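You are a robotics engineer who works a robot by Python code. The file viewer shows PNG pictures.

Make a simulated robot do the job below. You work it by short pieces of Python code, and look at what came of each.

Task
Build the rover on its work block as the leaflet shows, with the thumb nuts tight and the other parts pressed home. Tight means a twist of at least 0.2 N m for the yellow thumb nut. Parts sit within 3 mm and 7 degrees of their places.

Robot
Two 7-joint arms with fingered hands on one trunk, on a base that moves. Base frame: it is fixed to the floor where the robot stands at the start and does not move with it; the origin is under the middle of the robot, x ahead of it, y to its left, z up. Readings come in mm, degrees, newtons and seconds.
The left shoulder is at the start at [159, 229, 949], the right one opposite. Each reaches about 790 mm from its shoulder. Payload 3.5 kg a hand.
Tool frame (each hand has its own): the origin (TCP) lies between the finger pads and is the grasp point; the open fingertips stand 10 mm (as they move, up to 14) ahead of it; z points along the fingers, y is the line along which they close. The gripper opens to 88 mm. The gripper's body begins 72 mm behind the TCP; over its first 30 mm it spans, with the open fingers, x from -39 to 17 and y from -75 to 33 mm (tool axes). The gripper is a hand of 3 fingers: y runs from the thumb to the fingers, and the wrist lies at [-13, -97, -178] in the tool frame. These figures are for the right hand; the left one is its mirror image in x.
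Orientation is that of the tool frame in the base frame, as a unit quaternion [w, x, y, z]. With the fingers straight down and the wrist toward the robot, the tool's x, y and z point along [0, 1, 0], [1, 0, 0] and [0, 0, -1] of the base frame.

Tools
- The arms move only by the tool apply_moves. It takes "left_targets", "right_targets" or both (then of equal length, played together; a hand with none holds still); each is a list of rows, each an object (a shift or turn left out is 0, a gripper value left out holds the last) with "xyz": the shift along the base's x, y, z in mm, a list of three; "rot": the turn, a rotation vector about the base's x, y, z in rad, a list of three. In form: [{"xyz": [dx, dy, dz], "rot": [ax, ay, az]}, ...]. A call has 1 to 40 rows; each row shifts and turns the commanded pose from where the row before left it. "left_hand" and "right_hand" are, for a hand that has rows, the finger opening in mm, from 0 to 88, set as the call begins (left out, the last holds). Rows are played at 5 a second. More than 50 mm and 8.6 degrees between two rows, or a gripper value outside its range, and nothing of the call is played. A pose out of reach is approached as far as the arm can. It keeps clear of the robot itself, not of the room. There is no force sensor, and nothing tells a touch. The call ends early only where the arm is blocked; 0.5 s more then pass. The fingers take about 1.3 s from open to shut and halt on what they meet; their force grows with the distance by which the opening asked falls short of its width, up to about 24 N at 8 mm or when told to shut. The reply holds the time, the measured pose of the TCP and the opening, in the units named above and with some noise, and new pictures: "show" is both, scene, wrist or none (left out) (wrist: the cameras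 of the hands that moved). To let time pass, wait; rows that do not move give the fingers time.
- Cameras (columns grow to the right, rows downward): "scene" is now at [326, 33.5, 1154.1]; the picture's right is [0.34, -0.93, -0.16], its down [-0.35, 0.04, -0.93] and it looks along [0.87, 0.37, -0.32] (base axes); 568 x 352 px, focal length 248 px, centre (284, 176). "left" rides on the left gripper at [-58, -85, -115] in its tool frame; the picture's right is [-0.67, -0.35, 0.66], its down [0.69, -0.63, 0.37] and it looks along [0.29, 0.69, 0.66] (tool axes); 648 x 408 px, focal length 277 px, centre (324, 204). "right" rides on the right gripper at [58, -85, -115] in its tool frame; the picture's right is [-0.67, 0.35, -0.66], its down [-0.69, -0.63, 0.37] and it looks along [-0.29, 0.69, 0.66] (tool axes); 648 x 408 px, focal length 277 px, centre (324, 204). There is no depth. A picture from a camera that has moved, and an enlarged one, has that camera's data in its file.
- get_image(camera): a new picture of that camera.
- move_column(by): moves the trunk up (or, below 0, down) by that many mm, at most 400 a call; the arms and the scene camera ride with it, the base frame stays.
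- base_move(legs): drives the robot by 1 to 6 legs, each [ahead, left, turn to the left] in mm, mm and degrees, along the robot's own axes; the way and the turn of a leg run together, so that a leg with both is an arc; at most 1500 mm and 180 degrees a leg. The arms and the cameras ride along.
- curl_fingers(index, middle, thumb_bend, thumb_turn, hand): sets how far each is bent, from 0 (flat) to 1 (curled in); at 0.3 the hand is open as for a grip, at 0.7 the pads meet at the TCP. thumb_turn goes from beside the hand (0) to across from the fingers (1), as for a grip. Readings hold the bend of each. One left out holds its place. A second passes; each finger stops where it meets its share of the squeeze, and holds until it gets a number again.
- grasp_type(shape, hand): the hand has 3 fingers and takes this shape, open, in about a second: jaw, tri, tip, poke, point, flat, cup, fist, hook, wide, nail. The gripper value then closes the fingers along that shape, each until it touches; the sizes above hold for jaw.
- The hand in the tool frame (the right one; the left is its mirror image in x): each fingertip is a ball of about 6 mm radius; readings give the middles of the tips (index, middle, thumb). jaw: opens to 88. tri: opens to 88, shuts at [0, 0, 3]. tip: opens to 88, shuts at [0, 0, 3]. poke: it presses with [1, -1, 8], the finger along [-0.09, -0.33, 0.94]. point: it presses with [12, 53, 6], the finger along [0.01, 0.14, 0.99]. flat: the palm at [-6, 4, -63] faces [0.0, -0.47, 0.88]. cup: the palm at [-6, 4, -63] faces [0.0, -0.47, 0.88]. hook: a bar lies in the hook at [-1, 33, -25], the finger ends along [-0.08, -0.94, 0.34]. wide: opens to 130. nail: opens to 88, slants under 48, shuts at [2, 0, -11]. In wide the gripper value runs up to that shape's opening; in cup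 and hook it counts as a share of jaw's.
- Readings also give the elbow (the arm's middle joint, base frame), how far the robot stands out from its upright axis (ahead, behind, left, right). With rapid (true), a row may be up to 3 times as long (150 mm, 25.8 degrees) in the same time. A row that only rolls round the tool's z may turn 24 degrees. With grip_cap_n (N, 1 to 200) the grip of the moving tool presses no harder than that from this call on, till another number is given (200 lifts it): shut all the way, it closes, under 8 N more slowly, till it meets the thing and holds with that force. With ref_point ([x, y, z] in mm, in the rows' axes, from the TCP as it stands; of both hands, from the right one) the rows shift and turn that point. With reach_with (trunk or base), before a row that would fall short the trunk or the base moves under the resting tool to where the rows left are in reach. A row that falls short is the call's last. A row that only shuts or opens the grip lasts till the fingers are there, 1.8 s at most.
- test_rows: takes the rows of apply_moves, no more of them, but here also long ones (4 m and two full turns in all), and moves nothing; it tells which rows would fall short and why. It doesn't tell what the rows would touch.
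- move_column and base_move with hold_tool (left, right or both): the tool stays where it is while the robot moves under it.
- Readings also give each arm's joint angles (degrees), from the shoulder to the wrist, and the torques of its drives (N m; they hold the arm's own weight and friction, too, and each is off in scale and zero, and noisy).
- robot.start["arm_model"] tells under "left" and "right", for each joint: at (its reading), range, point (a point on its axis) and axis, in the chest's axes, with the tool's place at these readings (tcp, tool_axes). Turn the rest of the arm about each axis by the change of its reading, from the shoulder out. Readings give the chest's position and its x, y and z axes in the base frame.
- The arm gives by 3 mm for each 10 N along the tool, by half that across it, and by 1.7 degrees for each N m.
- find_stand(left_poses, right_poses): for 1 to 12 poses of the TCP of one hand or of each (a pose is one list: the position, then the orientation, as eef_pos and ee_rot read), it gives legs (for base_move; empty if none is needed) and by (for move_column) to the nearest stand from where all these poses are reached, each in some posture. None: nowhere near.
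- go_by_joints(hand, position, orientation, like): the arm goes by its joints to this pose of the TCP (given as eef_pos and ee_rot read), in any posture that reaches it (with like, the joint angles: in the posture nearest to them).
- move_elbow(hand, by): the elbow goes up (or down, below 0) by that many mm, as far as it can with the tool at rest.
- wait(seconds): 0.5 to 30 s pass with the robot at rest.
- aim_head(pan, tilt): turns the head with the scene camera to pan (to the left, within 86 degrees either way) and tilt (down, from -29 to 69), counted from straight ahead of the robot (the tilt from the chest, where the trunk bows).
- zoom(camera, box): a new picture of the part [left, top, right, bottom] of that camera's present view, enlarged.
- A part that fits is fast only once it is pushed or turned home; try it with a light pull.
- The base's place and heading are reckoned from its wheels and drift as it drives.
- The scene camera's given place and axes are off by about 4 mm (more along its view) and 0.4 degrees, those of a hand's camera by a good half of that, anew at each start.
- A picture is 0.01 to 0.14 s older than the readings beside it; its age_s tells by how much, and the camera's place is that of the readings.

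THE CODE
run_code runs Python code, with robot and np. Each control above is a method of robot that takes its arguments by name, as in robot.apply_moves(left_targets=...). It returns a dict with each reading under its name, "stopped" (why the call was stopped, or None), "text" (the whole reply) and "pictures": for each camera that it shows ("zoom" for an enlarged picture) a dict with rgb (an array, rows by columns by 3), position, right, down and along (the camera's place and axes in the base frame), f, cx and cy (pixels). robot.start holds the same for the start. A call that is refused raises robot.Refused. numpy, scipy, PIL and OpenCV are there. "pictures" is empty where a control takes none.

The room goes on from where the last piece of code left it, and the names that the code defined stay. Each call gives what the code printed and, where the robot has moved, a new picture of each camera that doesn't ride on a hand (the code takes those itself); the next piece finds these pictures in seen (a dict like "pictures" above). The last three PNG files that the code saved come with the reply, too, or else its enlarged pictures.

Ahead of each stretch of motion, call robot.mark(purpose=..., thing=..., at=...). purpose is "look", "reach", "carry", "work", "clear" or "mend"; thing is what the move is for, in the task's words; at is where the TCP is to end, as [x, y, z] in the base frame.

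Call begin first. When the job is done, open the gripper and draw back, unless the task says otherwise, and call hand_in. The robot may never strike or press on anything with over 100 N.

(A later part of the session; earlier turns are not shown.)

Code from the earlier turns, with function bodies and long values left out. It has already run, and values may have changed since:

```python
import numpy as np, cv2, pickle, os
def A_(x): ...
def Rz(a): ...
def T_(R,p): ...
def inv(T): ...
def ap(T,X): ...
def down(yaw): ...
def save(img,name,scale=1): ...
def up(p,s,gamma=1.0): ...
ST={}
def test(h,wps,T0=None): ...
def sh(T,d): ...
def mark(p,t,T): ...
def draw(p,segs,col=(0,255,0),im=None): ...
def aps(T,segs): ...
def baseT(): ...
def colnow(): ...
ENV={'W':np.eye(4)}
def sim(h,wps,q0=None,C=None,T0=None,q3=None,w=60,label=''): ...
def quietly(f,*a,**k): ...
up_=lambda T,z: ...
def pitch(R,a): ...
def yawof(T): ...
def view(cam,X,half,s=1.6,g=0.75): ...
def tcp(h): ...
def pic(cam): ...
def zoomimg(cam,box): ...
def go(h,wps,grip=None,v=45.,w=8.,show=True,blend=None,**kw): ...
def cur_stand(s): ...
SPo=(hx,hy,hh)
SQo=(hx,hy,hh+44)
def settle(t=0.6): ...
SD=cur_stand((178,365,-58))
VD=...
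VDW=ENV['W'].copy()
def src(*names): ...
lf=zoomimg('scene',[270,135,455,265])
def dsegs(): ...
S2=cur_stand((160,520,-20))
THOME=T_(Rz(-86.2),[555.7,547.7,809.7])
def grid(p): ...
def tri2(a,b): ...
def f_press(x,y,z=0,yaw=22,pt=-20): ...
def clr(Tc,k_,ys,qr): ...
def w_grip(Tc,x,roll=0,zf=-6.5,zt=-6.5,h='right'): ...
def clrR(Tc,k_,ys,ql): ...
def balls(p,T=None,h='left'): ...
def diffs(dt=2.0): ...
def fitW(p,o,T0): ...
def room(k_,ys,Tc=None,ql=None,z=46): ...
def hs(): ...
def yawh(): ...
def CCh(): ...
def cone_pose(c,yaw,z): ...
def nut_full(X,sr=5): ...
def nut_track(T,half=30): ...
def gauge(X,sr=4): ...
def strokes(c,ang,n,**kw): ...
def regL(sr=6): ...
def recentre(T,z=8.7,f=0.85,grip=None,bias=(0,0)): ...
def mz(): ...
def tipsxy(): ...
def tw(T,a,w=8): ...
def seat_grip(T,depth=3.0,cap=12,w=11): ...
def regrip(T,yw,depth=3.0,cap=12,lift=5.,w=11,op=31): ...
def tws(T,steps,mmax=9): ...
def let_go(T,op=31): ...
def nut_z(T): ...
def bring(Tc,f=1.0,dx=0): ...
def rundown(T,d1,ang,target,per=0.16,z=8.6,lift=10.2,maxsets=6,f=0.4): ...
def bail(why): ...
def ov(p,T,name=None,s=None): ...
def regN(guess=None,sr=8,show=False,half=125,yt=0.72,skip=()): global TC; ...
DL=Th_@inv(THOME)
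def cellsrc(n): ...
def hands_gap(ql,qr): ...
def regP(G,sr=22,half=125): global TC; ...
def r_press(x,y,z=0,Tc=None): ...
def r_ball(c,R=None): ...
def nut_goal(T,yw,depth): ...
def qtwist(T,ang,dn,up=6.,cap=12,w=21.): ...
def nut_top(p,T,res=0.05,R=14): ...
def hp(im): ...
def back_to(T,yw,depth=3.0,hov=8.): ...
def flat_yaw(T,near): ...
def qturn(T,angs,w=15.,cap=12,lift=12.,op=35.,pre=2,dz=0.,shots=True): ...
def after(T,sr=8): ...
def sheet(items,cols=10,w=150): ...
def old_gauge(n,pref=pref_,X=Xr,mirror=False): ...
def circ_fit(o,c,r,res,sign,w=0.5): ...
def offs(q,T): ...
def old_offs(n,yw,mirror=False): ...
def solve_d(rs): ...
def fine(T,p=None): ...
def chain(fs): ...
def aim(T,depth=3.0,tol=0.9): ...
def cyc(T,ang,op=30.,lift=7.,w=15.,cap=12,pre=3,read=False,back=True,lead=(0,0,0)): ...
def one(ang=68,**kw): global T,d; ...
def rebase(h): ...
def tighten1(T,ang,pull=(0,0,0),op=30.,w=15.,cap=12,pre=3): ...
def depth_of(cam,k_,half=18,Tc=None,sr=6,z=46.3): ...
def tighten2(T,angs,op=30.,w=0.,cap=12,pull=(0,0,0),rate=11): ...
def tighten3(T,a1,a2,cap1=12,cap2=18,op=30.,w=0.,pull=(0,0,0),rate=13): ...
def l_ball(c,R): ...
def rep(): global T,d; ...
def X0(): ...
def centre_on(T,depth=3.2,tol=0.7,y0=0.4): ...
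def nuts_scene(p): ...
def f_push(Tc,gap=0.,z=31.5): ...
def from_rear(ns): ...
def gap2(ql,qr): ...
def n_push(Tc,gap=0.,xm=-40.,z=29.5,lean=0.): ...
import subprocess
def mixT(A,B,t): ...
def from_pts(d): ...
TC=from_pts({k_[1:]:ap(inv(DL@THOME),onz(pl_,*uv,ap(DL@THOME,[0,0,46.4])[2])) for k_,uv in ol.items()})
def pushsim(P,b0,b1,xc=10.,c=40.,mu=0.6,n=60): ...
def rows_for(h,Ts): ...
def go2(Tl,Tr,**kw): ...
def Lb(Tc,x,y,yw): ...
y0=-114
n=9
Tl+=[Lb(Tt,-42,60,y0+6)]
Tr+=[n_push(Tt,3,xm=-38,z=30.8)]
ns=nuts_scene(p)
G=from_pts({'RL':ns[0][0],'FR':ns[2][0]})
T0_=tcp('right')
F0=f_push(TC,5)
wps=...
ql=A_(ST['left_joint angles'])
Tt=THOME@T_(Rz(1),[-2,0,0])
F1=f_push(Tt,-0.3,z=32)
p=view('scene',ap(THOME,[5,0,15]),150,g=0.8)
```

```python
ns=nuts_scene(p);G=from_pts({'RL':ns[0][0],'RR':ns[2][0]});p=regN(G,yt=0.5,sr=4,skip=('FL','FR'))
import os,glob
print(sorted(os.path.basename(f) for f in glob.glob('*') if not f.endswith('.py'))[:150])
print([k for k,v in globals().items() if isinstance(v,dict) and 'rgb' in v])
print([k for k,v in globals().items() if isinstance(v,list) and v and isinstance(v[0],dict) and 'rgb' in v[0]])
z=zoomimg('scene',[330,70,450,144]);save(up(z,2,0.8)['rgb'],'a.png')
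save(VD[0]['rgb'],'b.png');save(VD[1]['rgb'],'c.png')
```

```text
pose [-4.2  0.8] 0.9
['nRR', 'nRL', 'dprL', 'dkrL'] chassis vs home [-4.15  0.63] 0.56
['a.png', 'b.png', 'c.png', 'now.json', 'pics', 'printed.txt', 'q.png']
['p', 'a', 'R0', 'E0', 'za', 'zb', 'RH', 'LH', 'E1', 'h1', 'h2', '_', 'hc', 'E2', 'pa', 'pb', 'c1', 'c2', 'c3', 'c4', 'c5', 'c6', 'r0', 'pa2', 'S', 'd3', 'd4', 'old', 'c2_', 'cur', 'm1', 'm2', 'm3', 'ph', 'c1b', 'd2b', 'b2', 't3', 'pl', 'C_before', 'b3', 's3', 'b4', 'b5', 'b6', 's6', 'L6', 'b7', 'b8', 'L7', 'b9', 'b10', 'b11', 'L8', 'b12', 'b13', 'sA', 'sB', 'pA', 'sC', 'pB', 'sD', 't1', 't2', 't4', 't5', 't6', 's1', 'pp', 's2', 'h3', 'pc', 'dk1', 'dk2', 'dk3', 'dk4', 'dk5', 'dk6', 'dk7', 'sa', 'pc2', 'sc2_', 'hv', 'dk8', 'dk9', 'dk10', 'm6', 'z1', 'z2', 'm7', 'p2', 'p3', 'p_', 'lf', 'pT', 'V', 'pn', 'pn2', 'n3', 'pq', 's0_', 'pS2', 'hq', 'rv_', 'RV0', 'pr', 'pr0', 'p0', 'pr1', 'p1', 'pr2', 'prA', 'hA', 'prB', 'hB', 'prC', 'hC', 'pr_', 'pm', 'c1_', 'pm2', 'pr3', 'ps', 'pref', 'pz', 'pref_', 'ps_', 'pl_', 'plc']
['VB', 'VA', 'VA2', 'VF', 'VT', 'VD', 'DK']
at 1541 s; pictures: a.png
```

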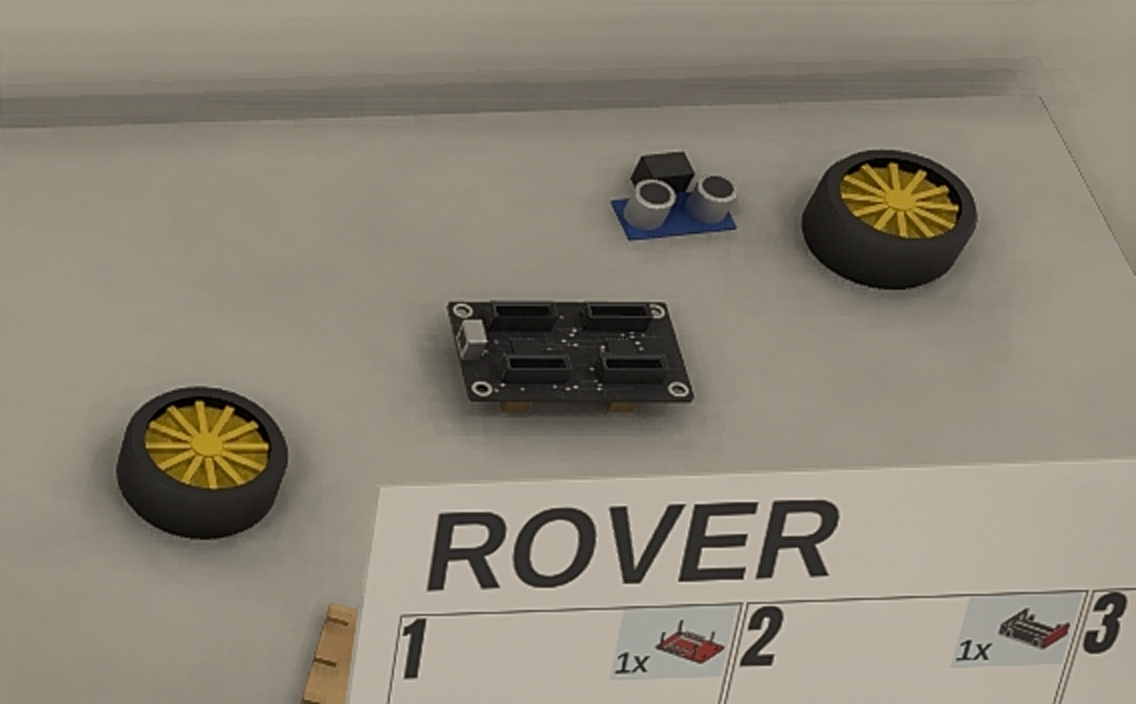

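```python
print(VD[0]['rgb'].shape,VD[1]['rgb'].shape,len(os.listdir('pics')),sorted(os.listdir('pics'))[:10])
for k in ('R0','E0','za','zb','RH','LH','E1','E2','lf'):
    v=globals()[k];print(k,v['rgb'].shape,v.get('cam'),A_(v['position']).round(0),round(v['f']))
for n in range(1,14): print('--',n,cellsrc(n)[:330].replace('\n',' | '))
```

```text
(1632, 2592, 3) (2112, 3408, 3) 5998 ['000_left.json', '000_left.png', '000_right.json', '000_right.png', '000_scene.json', '000_scene.png', '001_scene.json', '001_scene.png', '002_zoom.json', '002_zoom.png']
R0 (408, 648, 3) right [ 416.  -76. 1246.] 277
E0 (352, 568, 3) None [ 606. -281. 1391.] 248
za (352, 568, 3) None [ 606. -281. 1391.] 1163
zb (352, 568, 3) None [ 606. -281. 1391.] 831
RH (408, 648, 3) right [ 670.  -15. 1445.] 277
LH (408, 648, 3) left [ 393.  -48. 1437.] 277
E1 (352, 568, 3) None [ 560. -309. 1337.] 248
E2 (1056, 1704, 3) scene [ 565. -262. 1238.] 743
lf (352, 568, 3) scene [ 256.  363. 1444.] 671
-- 1 ### 1 | print(robot.start.keys()) | print(robot.start['arm_model']) | print([m for m in dir(robot) if not m.startswith('_')]) | p=robot.start['pictures']['scene'] | print({k:v for k,v in p.items() if k!='rgb'}) | r=robot.zoom(camera='scene',box=[160,160,460,352]) | print(r['text']) | 
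-- 2 ### 2 | robot.mark(purpose='look',thing='leaflet',at=[502,-135,1132]) | r=robot.aim_head(pan=15,tilt=22) | print(r['text']) | p=r['pictures']['scene'] | print({k:v for k,v in p.items() if k!='rgb'}) | 
-- 3 ### 3 | from PIL import Image | def zoomimg(cam,box): |     r=robot.zoom(camera=cam,box=box) |     return r['pictures']['zoom'] | def save(img,name,scale=1): |     im=Image.fromarray(np.asarray(img).astype('uint8')) |     if scale!=1: im=im.resize((int(im.width*scale),int(im.height*scale)),Image.LANCZOS) |     im.save(name) | a=zoomimg('scene',[1
-- 4 ### 4 | a=zoomimg('scene',[115,100,220,165]) | b=zoomimg('scene',[213,100,330,170]) | c=zoomimg('scene',[300,100,405,170]) | save(a['rgb'],'a.png',2);save(b['rgb'],'b.png',2);save(c['rgb'],'c.png',2) | 
-- 5 ### 5 | a=zoomimg('scene',[128,158,226,220]) | b=zoomimg('scene',[215,162,310,226]) | c=zoomimg('scene',[296,165,395,230]) | save(a['rgb'],'a.png',2);save(b['rgb'],'b.png',2);save(c['rgb'],'c.png',2) | 
-- 6 ### 6 | robot.mark(purpose='look',thing='rover parts',at=[502,-135,1132]) | r=robot.aim_head(pan=65,tilt=22) | p=r['pictures']['scene'] | print({k:v for k,v in p.items() if k!='rgb'}) | save(p['rgb'],'a.png',2) | 
-- 7 ### 7 | a=zoomimg('scene',[205,30,330,150]) | b=zoomimg('scene',[0,110,150,260]) | c=zoomimg('scene',[315,112,410,185]) | save(a['rgb'],'a.png',2);save(b['rgb'],'b.png',2);save(c['rgb'],'c.png',2) | 
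-- 8 ### 8 | r=robot.aim_head(pan=-70,tilt=10) | p=r['pictures']['scene'] | print({k:v for k,v in p.items() if k!='rgb'}) | save(p['rgb'],'a.png',2) | g=robot.get_image(camera='left');save(g['pictures']['left']['rgb'],'b.png',1.5) | g=robot.get_image(camera='right');save(g['pictures']['right']['rgb'],'c.png',1.5) | 
-- 9 ### 9 |  | def ray(p,u,v): |     d=np.array(p['along'])+np.array(p['right'])*(u-p['cx'])/p['f']+np.array(p['down'])*(v-p['cy'])/p['f'] |     return np.array(p['position'],float), d/np.linalg.norm(d) | def onz(p,u,v,z): |     o,d=ray(p,u,v); return o+d*(z-o[2])/d[2] | def tri(*obs): |     A=np.zeros((3,3));b=np.zeros(3);rs=[] |     for p,u,v in ob
-- 10 ### 10 | Sm70={'position':[270.5,-88.,1153.4],'right':[-0.8442,-0.3433,0.4118],'down':[-0.4849,0.1615,-0.8595],'along':[0.2285,-0.9252,-0.3028],'f':247.8,'cx':284,'cy':176} | for z in (760,770): |     print('z',z) |     print('near corner',onz(S15,413,278,z),onz(R0,122/1.5,474/1.5,z)) |     print('far corner',onz(R0,437/1.5,143/1.5,z)) |   
-- 11 ### 11 | import time,datetime | print(datetime.datetime.utcnow()) | from scipy.spatial.transform import Rotation as Rot | def q_of(R): |     x,y,z,w=Rot.from_matrix(R).as_quat(); return [float(w),float(x),float(y),float(z)] | def R_of(q): return Rot.from_quat([q[1],q[2],q[3],q[0]]).as_matrix() | def Rz(a): return Rot.from_euler('z',a,degrees=
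-- 12 ### 12 | def arc(dx,dy,dth): |     t=np.radians(dth) |     if abs(t)<1e-6: return [float(dx),float(dy),0.0] |     V=np.array([[np.sin(t),-(1-np.cos(t))],[1-np.cos(t),np.sin(t)]])/t |     a=np.linalg.solve(V,[dx,dy]); return [float(a[0]),float(a[1]),float(dth)] | robot.mark(purpose='look',thing='rover parts behind the leaflet',at=[720,60,133
-- 13 ### 13 | print(r['stopped']) | np.set_printoptions(precision=2,suppress=True) | E0=r['pictures']['scene'] | za=zoomimg('scene',[180,185,300,260]);save(za['rgb'],'a.png',2) | zb=zoomimg('scene',[225,215,365,320]);save(zb['rgb'],'b.png',2) | RH=robot.get_image(camera='right')['pictures']['right'];LH=robot.get_image(camera='left')['pictures'][
at 1541 s; pictures: none, as the robot has not moved
```

```python
save(cv2.resize(VD[0]['rgb'],(1296,816),interpolation=cv2.INTER_AREA),'a.png');save(cv2.resize(VD[1]['rgb'],(1420,880),interpolation=cv2.INTER_AREA),'b.png')
print(VD[0]['position'],VD[1]['position'],VDW if not isinstance(VDW,list) else [np.round(w,2) for w in VDW])
save(up(lf,2,0.9)['rgb'],'c.png')
```

```text
[ 768.9  535.5 1009.4] [ 256.8  363.9 1444.3] [[  1.     0.03   0.   -17.78]
 [ -0.03   1.     0.    29.77]
 [  0.     0.     1.    -0.6 ]
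 [  0.     0.     0.     1.  ]]
at 1541 s; pictures: a.png, b.png, c.png
```

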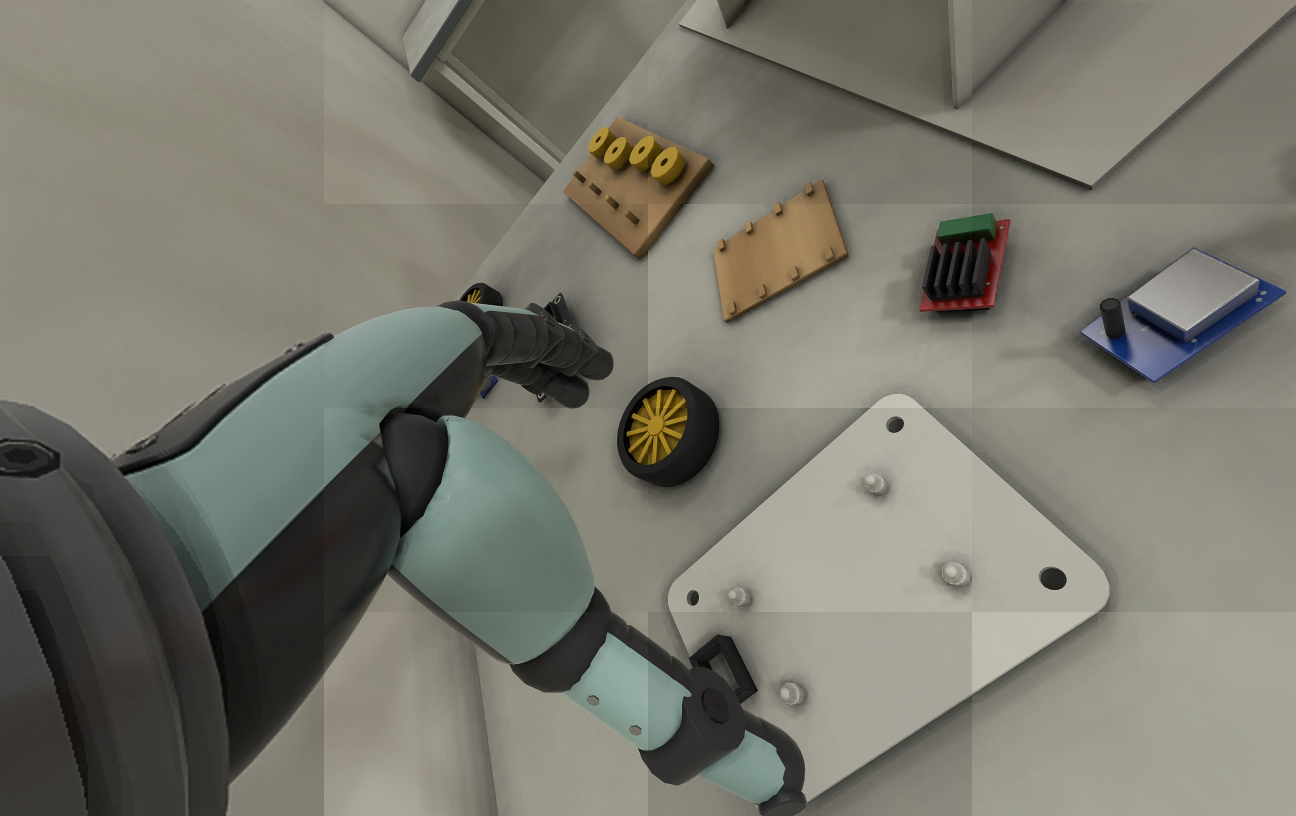

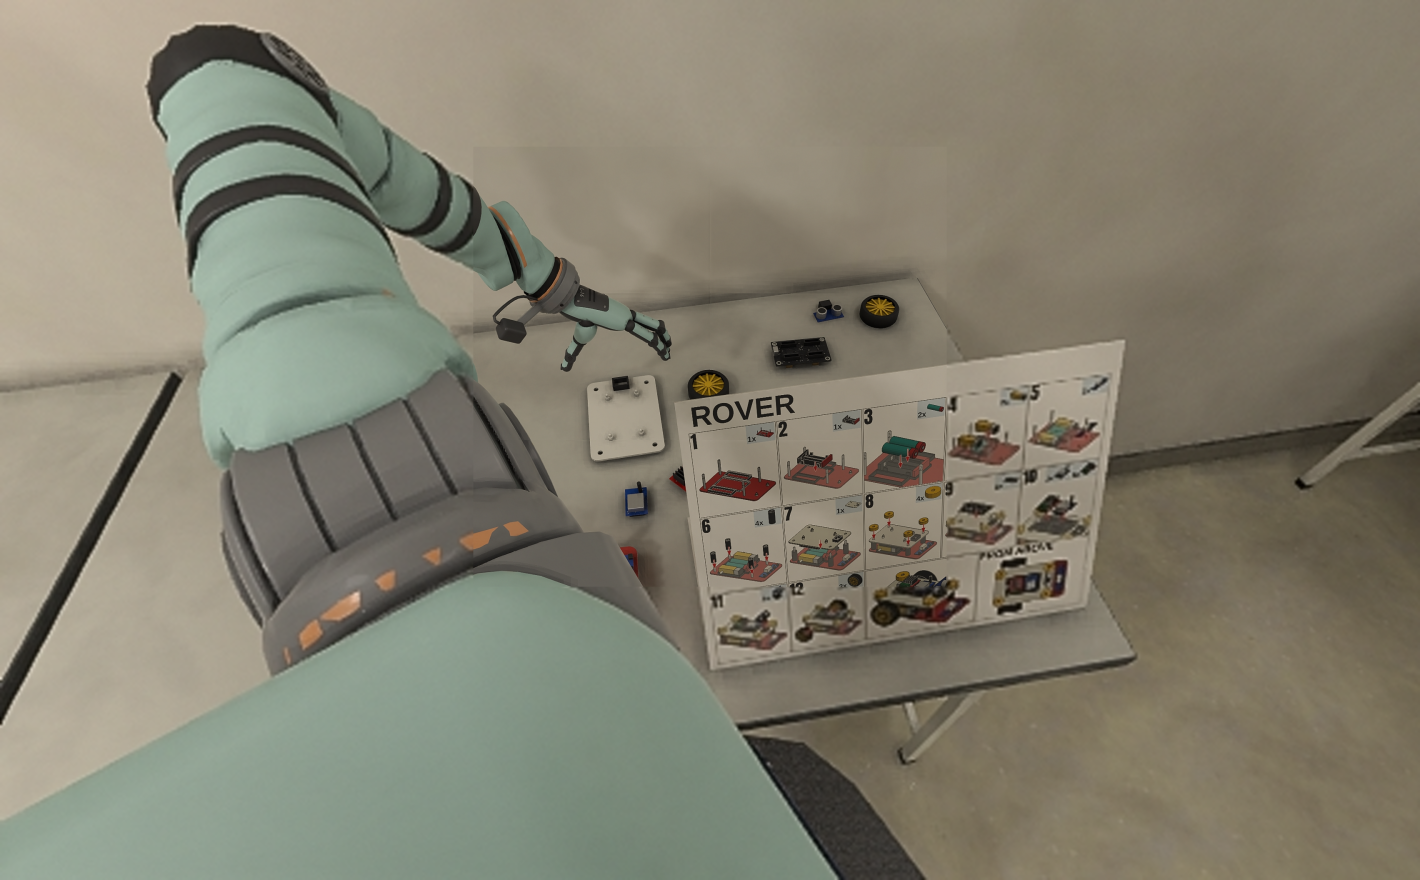

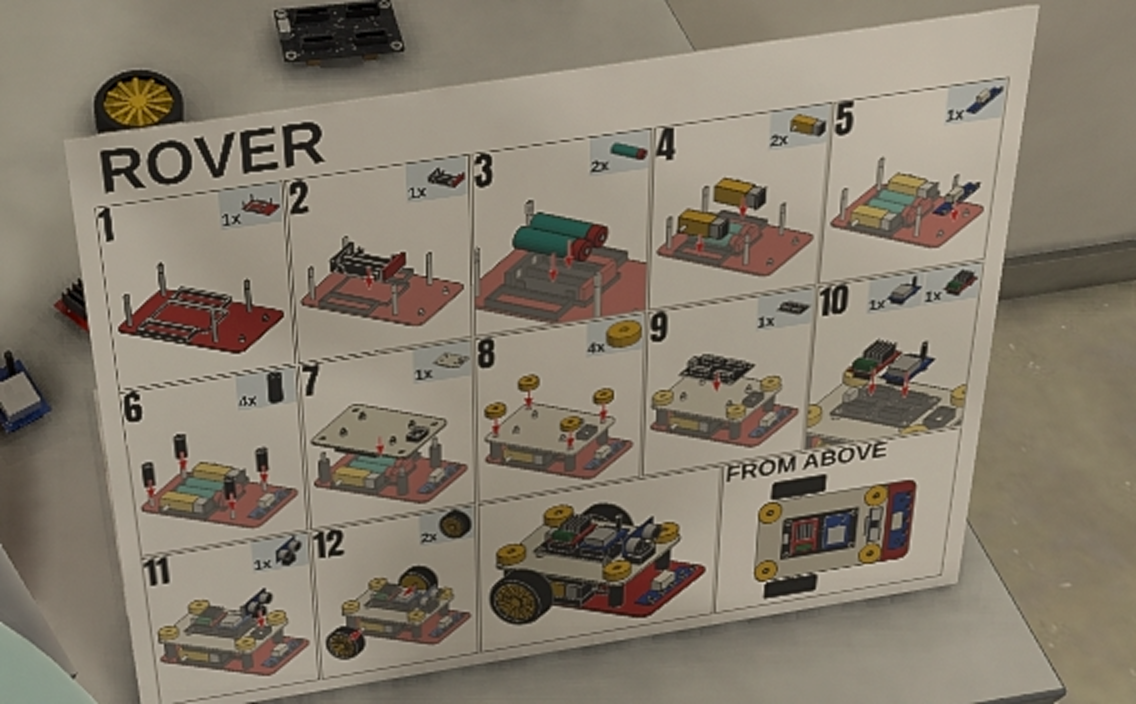

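```python
import ast,re
LIBS=['lib.py']+['lib%d.py'%i for i in range(2,25)]
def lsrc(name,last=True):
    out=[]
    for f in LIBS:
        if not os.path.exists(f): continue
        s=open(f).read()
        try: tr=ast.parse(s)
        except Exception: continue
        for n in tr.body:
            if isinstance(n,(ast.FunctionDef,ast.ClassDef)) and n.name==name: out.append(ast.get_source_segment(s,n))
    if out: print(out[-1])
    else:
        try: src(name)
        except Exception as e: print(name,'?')
for n in ('solve','show','evalbr','chest_for','chest_at','standT','cur_stand','armpts','clear','ik','fk'): lsrc(n)
```

```text
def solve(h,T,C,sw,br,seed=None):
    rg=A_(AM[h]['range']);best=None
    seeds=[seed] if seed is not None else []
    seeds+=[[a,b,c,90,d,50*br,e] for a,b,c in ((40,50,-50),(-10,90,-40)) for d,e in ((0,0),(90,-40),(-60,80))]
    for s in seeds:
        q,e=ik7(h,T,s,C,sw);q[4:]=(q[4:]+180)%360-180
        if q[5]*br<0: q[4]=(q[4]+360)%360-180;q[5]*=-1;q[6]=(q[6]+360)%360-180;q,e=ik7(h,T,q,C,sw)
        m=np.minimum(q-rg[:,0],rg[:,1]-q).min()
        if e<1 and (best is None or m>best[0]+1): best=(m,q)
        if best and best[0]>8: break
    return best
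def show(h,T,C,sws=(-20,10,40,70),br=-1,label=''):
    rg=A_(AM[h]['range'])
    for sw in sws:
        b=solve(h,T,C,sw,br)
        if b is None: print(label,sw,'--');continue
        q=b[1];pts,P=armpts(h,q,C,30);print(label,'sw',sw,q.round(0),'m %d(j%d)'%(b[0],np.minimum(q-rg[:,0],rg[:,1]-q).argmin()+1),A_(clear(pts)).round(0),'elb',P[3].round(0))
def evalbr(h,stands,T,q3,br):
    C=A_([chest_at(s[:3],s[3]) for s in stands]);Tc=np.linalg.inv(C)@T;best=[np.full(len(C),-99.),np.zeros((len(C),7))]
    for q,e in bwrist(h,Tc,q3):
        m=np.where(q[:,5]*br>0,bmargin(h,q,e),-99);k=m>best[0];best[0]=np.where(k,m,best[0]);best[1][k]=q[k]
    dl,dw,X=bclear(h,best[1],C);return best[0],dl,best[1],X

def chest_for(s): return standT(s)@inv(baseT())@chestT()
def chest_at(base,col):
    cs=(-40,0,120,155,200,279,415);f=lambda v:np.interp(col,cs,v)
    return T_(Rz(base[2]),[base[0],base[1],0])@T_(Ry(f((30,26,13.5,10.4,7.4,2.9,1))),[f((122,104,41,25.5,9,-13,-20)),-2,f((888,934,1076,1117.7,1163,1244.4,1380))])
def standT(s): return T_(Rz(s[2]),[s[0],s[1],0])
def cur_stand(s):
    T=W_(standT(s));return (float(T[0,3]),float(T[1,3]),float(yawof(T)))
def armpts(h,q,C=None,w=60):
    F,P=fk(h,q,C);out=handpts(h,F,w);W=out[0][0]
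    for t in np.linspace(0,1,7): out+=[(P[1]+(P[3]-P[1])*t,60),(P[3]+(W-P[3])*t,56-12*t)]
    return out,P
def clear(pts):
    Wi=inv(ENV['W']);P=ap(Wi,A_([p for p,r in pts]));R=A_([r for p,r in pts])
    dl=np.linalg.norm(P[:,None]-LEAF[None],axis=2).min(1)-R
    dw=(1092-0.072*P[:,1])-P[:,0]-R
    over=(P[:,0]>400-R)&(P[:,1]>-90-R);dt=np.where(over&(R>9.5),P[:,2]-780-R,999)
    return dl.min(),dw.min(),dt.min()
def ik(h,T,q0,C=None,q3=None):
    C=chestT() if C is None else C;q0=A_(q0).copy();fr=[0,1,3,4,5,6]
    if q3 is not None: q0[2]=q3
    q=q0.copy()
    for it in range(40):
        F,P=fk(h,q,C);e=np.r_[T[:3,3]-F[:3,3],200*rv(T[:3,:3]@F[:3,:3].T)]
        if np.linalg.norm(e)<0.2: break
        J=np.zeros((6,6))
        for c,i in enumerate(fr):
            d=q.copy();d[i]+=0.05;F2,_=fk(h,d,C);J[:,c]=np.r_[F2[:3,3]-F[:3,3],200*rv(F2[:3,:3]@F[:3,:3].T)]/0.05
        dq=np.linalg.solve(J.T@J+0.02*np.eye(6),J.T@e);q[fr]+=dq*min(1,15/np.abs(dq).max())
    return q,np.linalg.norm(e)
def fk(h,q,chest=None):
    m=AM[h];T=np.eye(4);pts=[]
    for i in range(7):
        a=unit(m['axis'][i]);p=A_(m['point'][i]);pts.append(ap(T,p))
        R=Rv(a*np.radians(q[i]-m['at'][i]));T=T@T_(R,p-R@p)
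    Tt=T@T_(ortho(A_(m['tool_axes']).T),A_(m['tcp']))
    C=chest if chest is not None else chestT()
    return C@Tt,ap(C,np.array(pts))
at 1541 s; pictures: none, as the robot has not moved
```

```python
for n in ('to_stand','_drive','drive','simdrive','byj','jpath','swivel','room','clr','W_','autoC','armcheck','held','look'): lsrc(n)
print(SD,SPo,SQo,cur_stand())
```

```text
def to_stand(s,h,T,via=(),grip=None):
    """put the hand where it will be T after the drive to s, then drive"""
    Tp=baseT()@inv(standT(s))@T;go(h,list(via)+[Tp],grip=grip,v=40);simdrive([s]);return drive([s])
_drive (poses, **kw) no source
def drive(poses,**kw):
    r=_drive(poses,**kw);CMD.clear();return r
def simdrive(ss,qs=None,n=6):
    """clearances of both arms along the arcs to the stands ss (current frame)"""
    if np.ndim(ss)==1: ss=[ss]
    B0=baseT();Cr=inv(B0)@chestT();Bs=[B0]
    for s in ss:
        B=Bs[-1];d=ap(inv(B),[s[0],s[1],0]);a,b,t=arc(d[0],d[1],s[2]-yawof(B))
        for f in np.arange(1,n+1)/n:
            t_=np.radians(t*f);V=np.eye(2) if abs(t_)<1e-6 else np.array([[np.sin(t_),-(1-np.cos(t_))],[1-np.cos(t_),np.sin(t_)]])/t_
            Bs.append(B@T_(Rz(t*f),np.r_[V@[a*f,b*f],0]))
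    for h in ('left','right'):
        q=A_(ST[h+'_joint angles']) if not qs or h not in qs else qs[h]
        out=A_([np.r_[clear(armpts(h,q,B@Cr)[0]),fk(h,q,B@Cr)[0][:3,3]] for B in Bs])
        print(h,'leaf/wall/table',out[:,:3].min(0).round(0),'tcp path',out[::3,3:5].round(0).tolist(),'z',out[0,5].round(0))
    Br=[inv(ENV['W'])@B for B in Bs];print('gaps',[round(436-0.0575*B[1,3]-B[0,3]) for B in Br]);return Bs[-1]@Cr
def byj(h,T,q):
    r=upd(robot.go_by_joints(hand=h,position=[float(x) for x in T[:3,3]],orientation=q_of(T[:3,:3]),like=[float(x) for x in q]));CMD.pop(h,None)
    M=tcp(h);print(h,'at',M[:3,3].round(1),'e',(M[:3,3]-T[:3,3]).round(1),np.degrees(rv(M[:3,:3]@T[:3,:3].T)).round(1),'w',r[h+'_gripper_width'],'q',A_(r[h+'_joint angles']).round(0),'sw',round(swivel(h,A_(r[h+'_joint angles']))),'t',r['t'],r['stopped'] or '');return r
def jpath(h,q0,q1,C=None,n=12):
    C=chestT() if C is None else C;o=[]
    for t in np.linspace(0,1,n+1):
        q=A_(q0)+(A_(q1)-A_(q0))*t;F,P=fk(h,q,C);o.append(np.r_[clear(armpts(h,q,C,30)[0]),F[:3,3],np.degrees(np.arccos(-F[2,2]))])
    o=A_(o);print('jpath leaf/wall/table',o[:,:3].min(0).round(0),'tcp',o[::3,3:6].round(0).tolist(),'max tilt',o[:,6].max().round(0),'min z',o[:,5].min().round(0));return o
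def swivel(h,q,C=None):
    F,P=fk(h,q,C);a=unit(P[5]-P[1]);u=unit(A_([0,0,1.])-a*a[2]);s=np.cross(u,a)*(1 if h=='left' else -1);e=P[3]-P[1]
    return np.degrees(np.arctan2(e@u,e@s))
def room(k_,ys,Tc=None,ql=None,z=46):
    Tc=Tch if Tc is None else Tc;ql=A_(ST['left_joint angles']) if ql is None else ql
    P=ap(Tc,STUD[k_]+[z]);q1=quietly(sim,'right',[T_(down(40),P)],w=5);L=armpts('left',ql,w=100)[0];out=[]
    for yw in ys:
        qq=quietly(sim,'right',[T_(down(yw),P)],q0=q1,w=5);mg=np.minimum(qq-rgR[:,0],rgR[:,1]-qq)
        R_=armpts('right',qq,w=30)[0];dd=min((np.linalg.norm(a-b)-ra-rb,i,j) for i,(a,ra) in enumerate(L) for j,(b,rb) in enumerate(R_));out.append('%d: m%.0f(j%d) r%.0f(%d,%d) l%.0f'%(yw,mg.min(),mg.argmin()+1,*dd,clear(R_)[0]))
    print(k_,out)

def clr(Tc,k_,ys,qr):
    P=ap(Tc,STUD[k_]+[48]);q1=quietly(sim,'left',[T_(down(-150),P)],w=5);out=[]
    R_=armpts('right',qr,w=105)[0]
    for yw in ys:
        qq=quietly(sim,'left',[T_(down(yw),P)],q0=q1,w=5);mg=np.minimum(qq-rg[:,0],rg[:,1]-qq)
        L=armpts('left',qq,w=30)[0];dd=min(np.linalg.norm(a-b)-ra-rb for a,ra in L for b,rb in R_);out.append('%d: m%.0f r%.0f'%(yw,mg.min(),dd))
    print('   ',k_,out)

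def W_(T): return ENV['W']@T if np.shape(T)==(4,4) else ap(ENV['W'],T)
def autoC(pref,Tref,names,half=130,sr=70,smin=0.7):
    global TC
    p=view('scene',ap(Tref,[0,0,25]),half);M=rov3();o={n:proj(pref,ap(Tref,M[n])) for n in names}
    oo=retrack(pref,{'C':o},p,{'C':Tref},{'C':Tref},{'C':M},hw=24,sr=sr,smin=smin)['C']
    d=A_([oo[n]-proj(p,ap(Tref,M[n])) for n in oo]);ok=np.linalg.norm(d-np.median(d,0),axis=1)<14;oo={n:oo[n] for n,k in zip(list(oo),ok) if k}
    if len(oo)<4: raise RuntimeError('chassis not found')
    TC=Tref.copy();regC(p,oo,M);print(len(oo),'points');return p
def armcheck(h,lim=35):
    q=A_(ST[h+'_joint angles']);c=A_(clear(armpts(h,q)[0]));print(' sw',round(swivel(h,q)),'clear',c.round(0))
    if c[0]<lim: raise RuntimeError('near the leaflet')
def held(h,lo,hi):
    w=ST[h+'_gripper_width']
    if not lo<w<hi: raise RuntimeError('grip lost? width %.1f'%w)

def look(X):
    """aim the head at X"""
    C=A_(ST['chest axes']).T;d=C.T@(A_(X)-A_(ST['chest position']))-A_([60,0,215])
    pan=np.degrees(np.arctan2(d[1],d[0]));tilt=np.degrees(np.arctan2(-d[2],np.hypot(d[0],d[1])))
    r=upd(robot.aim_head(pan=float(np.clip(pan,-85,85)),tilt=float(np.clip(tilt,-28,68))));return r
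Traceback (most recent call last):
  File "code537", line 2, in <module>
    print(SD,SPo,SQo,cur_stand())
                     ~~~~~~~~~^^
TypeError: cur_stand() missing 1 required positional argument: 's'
at 1541 s; pictures: none, as the robot has not moved
```

```python
print(SD,SPo,SQo,S2,ENV['W'].round(3),baseT()[:3,3],yawof(baseT()),colnow())
for n in ('bwrist','bclear','bmargin','handpts','ik7','fs'): lsrc(n)
print(subprocess.run("grep -h -A9 '^def drive' lib*.py | cut -c1-260 | tail -32",shell=True,capture_output=True,text=True).stdout)
print([n for n in range(150,509) if 'drive(' in cellsrc(n) or 'to_stand(' in cellsrc(n) or 'base_move' in cellsrc(n)])
```

```text
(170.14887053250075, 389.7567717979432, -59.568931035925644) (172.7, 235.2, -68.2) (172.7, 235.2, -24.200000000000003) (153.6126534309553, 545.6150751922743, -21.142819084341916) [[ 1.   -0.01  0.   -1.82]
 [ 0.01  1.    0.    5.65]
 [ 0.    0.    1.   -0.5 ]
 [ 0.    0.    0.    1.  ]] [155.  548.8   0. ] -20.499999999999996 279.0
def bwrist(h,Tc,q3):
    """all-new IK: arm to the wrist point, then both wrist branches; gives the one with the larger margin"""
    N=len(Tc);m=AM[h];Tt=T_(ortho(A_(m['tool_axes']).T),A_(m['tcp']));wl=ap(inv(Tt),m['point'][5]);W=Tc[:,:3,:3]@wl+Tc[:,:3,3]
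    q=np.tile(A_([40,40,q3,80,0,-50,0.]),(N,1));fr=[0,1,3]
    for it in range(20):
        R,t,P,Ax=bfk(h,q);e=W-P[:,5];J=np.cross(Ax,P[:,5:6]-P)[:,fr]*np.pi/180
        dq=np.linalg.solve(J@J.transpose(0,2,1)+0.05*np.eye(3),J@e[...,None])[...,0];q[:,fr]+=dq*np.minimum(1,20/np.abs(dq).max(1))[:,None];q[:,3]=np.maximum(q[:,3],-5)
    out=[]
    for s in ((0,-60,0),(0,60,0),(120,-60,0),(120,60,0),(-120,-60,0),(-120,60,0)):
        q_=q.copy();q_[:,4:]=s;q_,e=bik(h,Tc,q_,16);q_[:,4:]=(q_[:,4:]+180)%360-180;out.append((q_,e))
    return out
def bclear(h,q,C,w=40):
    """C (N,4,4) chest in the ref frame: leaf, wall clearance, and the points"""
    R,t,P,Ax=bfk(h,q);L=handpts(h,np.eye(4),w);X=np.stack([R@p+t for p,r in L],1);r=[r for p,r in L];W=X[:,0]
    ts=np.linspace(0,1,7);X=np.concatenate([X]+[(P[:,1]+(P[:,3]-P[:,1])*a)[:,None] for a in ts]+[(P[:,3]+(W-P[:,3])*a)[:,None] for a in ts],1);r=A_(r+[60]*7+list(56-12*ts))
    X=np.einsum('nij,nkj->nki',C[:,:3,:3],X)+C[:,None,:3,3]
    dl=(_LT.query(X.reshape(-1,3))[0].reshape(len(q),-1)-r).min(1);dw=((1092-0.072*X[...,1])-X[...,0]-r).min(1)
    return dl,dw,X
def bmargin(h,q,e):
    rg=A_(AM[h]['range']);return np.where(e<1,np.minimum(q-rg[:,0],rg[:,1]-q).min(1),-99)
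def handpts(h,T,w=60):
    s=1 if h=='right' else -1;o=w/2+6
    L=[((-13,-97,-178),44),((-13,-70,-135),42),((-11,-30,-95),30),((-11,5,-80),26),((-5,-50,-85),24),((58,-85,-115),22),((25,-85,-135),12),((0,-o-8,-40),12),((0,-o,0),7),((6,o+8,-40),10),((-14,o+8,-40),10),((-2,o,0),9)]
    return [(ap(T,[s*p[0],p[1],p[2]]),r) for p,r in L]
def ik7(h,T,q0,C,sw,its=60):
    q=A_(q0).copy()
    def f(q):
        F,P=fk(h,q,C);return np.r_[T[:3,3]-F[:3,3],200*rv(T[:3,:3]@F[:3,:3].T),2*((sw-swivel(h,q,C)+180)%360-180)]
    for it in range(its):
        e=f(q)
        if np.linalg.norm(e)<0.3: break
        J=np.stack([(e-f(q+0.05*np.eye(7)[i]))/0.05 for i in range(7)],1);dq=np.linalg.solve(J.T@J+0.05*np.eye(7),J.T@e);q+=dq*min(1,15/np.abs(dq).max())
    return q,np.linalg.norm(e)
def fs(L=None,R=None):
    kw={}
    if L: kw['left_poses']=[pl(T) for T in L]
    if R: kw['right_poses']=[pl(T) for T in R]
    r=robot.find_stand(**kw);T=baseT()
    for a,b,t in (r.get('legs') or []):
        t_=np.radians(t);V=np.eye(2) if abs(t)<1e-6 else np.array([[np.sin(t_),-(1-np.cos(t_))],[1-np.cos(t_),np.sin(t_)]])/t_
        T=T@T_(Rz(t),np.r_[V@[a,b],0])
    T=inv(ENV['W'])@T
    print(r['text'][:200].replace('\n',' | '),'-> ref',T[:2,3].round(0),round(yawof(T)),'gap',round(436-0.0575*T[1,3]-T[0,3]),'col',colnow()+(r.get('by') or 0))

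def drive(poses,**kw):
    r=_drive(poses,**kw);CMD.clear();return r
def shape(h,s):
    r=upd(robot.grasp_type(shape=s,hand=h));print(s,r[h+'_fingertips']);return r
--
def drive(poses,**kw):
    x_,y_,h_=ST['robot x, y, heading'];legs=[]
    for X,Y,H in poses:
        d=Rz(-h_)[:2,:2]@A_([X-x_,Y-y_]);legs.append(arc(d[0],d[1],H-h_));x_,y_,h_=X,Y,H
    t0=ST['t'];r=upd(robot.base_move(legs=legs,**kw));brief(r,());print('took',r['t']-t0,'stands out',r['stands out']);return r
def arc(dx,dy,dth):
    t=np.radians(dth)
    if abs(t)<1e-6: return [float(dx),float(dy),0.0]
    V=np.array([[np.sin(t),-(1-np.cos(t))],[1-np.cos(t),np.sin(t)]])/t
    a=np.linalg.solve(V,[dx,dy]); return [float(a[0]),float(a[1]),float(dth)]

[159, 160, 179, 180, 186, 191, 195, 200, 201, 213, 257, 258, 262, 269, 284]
at 1541 s; pictures: none, as the robot has not moved
```

```python
for n in (179,180,200,201,269,284,285,286): print('--',n,cellsrc(n)[8:760])
```

```text
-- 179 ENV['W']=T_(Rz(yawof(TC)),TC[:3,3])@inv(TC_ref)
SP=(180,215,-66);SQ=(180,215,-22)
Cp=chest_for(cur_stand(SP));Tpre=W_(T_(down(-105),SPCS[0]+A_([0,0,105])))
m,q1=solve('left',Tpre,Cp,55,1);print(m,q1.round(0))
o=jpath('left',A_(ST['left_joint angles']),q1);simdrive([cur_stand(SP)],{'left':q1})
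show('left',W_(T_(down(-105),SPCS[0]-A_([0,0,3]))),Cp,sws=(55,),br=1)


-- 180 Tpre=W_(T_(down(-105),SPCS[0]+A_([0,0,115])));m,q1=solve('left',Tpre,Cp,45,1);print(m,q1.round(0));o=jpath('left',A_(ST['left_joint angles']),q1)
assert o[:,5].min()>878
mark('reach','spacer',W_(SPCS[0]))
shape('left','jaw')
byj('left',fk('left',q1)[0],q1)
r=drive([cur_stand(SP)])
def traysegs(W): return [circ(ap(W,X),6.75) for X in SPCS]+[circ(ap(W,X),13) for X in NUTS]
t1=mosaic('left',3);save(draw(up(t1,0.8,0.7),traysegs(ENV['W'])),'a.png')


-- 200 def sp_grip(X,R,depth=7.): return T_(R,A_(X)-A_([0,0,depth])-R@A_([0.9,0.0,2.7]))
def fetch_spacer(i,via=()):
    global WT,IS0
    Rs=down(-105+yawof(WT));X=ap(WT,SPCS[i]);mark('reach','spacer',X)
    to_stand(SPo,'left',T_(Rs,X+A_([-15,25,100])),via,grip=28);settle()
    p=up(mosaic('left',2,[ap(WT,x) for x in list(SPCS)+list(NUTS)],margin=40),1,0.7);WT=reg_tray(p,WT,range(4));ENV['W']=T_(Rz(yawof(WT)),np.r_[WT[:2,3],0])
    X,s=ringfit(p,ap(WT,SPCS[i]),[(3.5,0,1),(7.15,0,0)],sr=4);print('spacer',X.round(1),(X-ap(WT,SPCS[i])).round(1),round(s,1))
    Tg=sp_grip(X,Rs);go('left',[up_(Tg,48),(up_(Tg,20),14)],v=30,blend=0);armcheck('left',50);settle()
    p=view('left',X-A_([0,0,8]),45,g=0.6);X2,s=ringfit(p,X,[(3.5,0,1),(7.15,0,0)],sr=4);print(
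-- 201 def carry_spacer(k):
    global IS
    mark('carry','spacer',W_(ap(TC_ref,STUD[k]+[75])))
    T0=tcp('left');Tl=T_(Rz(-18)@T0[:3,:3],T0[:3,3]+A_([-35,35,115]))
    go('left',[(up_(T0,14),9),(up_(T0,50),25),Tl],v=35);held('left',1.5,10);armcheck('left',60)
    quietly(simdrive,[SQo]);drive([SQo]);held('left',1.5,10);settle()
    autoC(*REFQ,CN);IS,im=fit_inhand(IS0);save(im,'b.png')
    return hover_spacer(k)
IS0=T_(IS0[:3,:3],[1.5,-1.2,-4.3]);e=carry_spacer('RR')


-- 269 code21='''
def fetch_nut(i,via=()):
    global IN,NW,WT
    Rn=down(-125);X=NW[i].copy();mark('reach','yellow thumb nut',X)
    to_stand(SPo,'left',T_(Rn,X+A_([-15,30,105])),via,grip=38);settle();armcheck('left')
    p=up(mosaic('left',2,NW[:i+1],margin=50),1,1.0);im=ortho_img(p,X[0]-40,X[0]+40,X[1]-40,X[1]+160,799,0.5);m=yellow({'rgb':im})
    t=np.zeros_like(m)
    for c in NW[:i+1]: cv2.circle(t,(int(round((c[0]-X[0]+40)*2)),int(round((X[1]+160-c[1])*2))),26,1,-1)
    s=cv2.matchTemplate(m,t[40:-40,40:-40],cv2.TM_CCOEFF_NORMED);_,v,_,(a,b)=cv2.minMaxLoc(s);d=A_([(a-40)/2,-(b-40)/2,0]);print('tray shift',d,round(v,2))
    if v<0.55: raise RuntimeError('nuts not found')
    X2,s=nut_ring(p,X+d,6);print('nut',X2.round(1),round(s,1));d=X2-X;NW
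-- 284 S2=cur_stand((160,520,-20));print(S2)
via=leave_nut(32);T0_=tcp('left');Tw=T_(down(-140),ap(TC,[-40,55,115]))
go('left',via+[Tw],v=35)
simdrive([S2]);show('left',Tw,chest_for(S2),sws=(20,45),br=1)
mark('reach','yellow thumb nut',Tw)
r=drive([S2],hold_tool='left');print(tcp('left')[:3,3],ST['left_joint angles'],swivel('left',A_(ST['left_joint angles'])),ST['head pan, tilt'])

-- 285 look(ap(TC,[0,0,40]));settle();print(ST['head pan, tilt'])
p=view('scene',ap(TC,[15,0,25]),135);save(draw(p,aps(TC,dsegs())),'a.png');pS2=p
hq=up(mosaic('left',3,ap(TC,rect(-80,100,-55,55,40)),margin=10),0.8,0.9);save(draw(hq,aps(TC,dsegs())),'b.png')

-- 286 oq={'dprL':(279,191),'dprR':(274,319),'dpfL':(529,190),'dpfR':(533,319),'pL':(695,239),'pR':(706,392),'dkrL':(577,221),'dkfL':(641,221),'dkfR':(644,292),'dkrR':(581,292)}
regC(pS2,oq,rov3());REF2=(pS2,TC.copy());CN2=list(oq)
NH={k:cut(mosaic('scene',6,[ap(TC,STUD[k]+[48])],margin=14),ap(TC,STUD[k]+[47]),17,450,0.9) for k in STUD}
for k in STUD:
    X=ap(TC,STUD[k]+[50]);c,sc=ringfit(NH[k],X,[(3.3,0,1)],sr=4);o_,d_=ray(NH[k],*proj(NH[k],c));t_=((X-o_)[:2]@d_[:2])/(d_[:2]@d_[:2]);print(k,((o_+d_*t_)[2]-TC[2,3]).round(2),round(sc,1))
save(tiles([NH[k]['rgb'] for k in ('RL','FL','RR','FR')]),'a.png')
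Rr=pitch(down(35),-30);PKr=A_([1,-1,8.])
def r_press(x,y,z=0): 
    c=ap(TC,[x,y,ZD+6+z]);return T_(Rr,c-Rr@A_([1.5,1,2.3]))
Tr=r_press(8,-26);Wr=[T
at 1541 s; pictures: none, as the robot has not moved
```

```python
zs=zoomimg('scene',[338,74,442,138.5]);zs=up(zs,2.4,0.75);save(zs['rgb'],'a.png');print(zs['position'],zs['f'])
zb_=zoomimg('scene',[368,78,420,120]);zb_=up(zb_,2.4,0.6);save(zb_['rgb'],'b.png')
zm=up(zoomimg('scene',[310,135,372,180]),2,0.7);save(zm['rgb'],'c.png')
```

```text
[ 241.5  546.1 1436. ] 3245.28
at 1541 s; pictures: a.png, b.png, c.png
```

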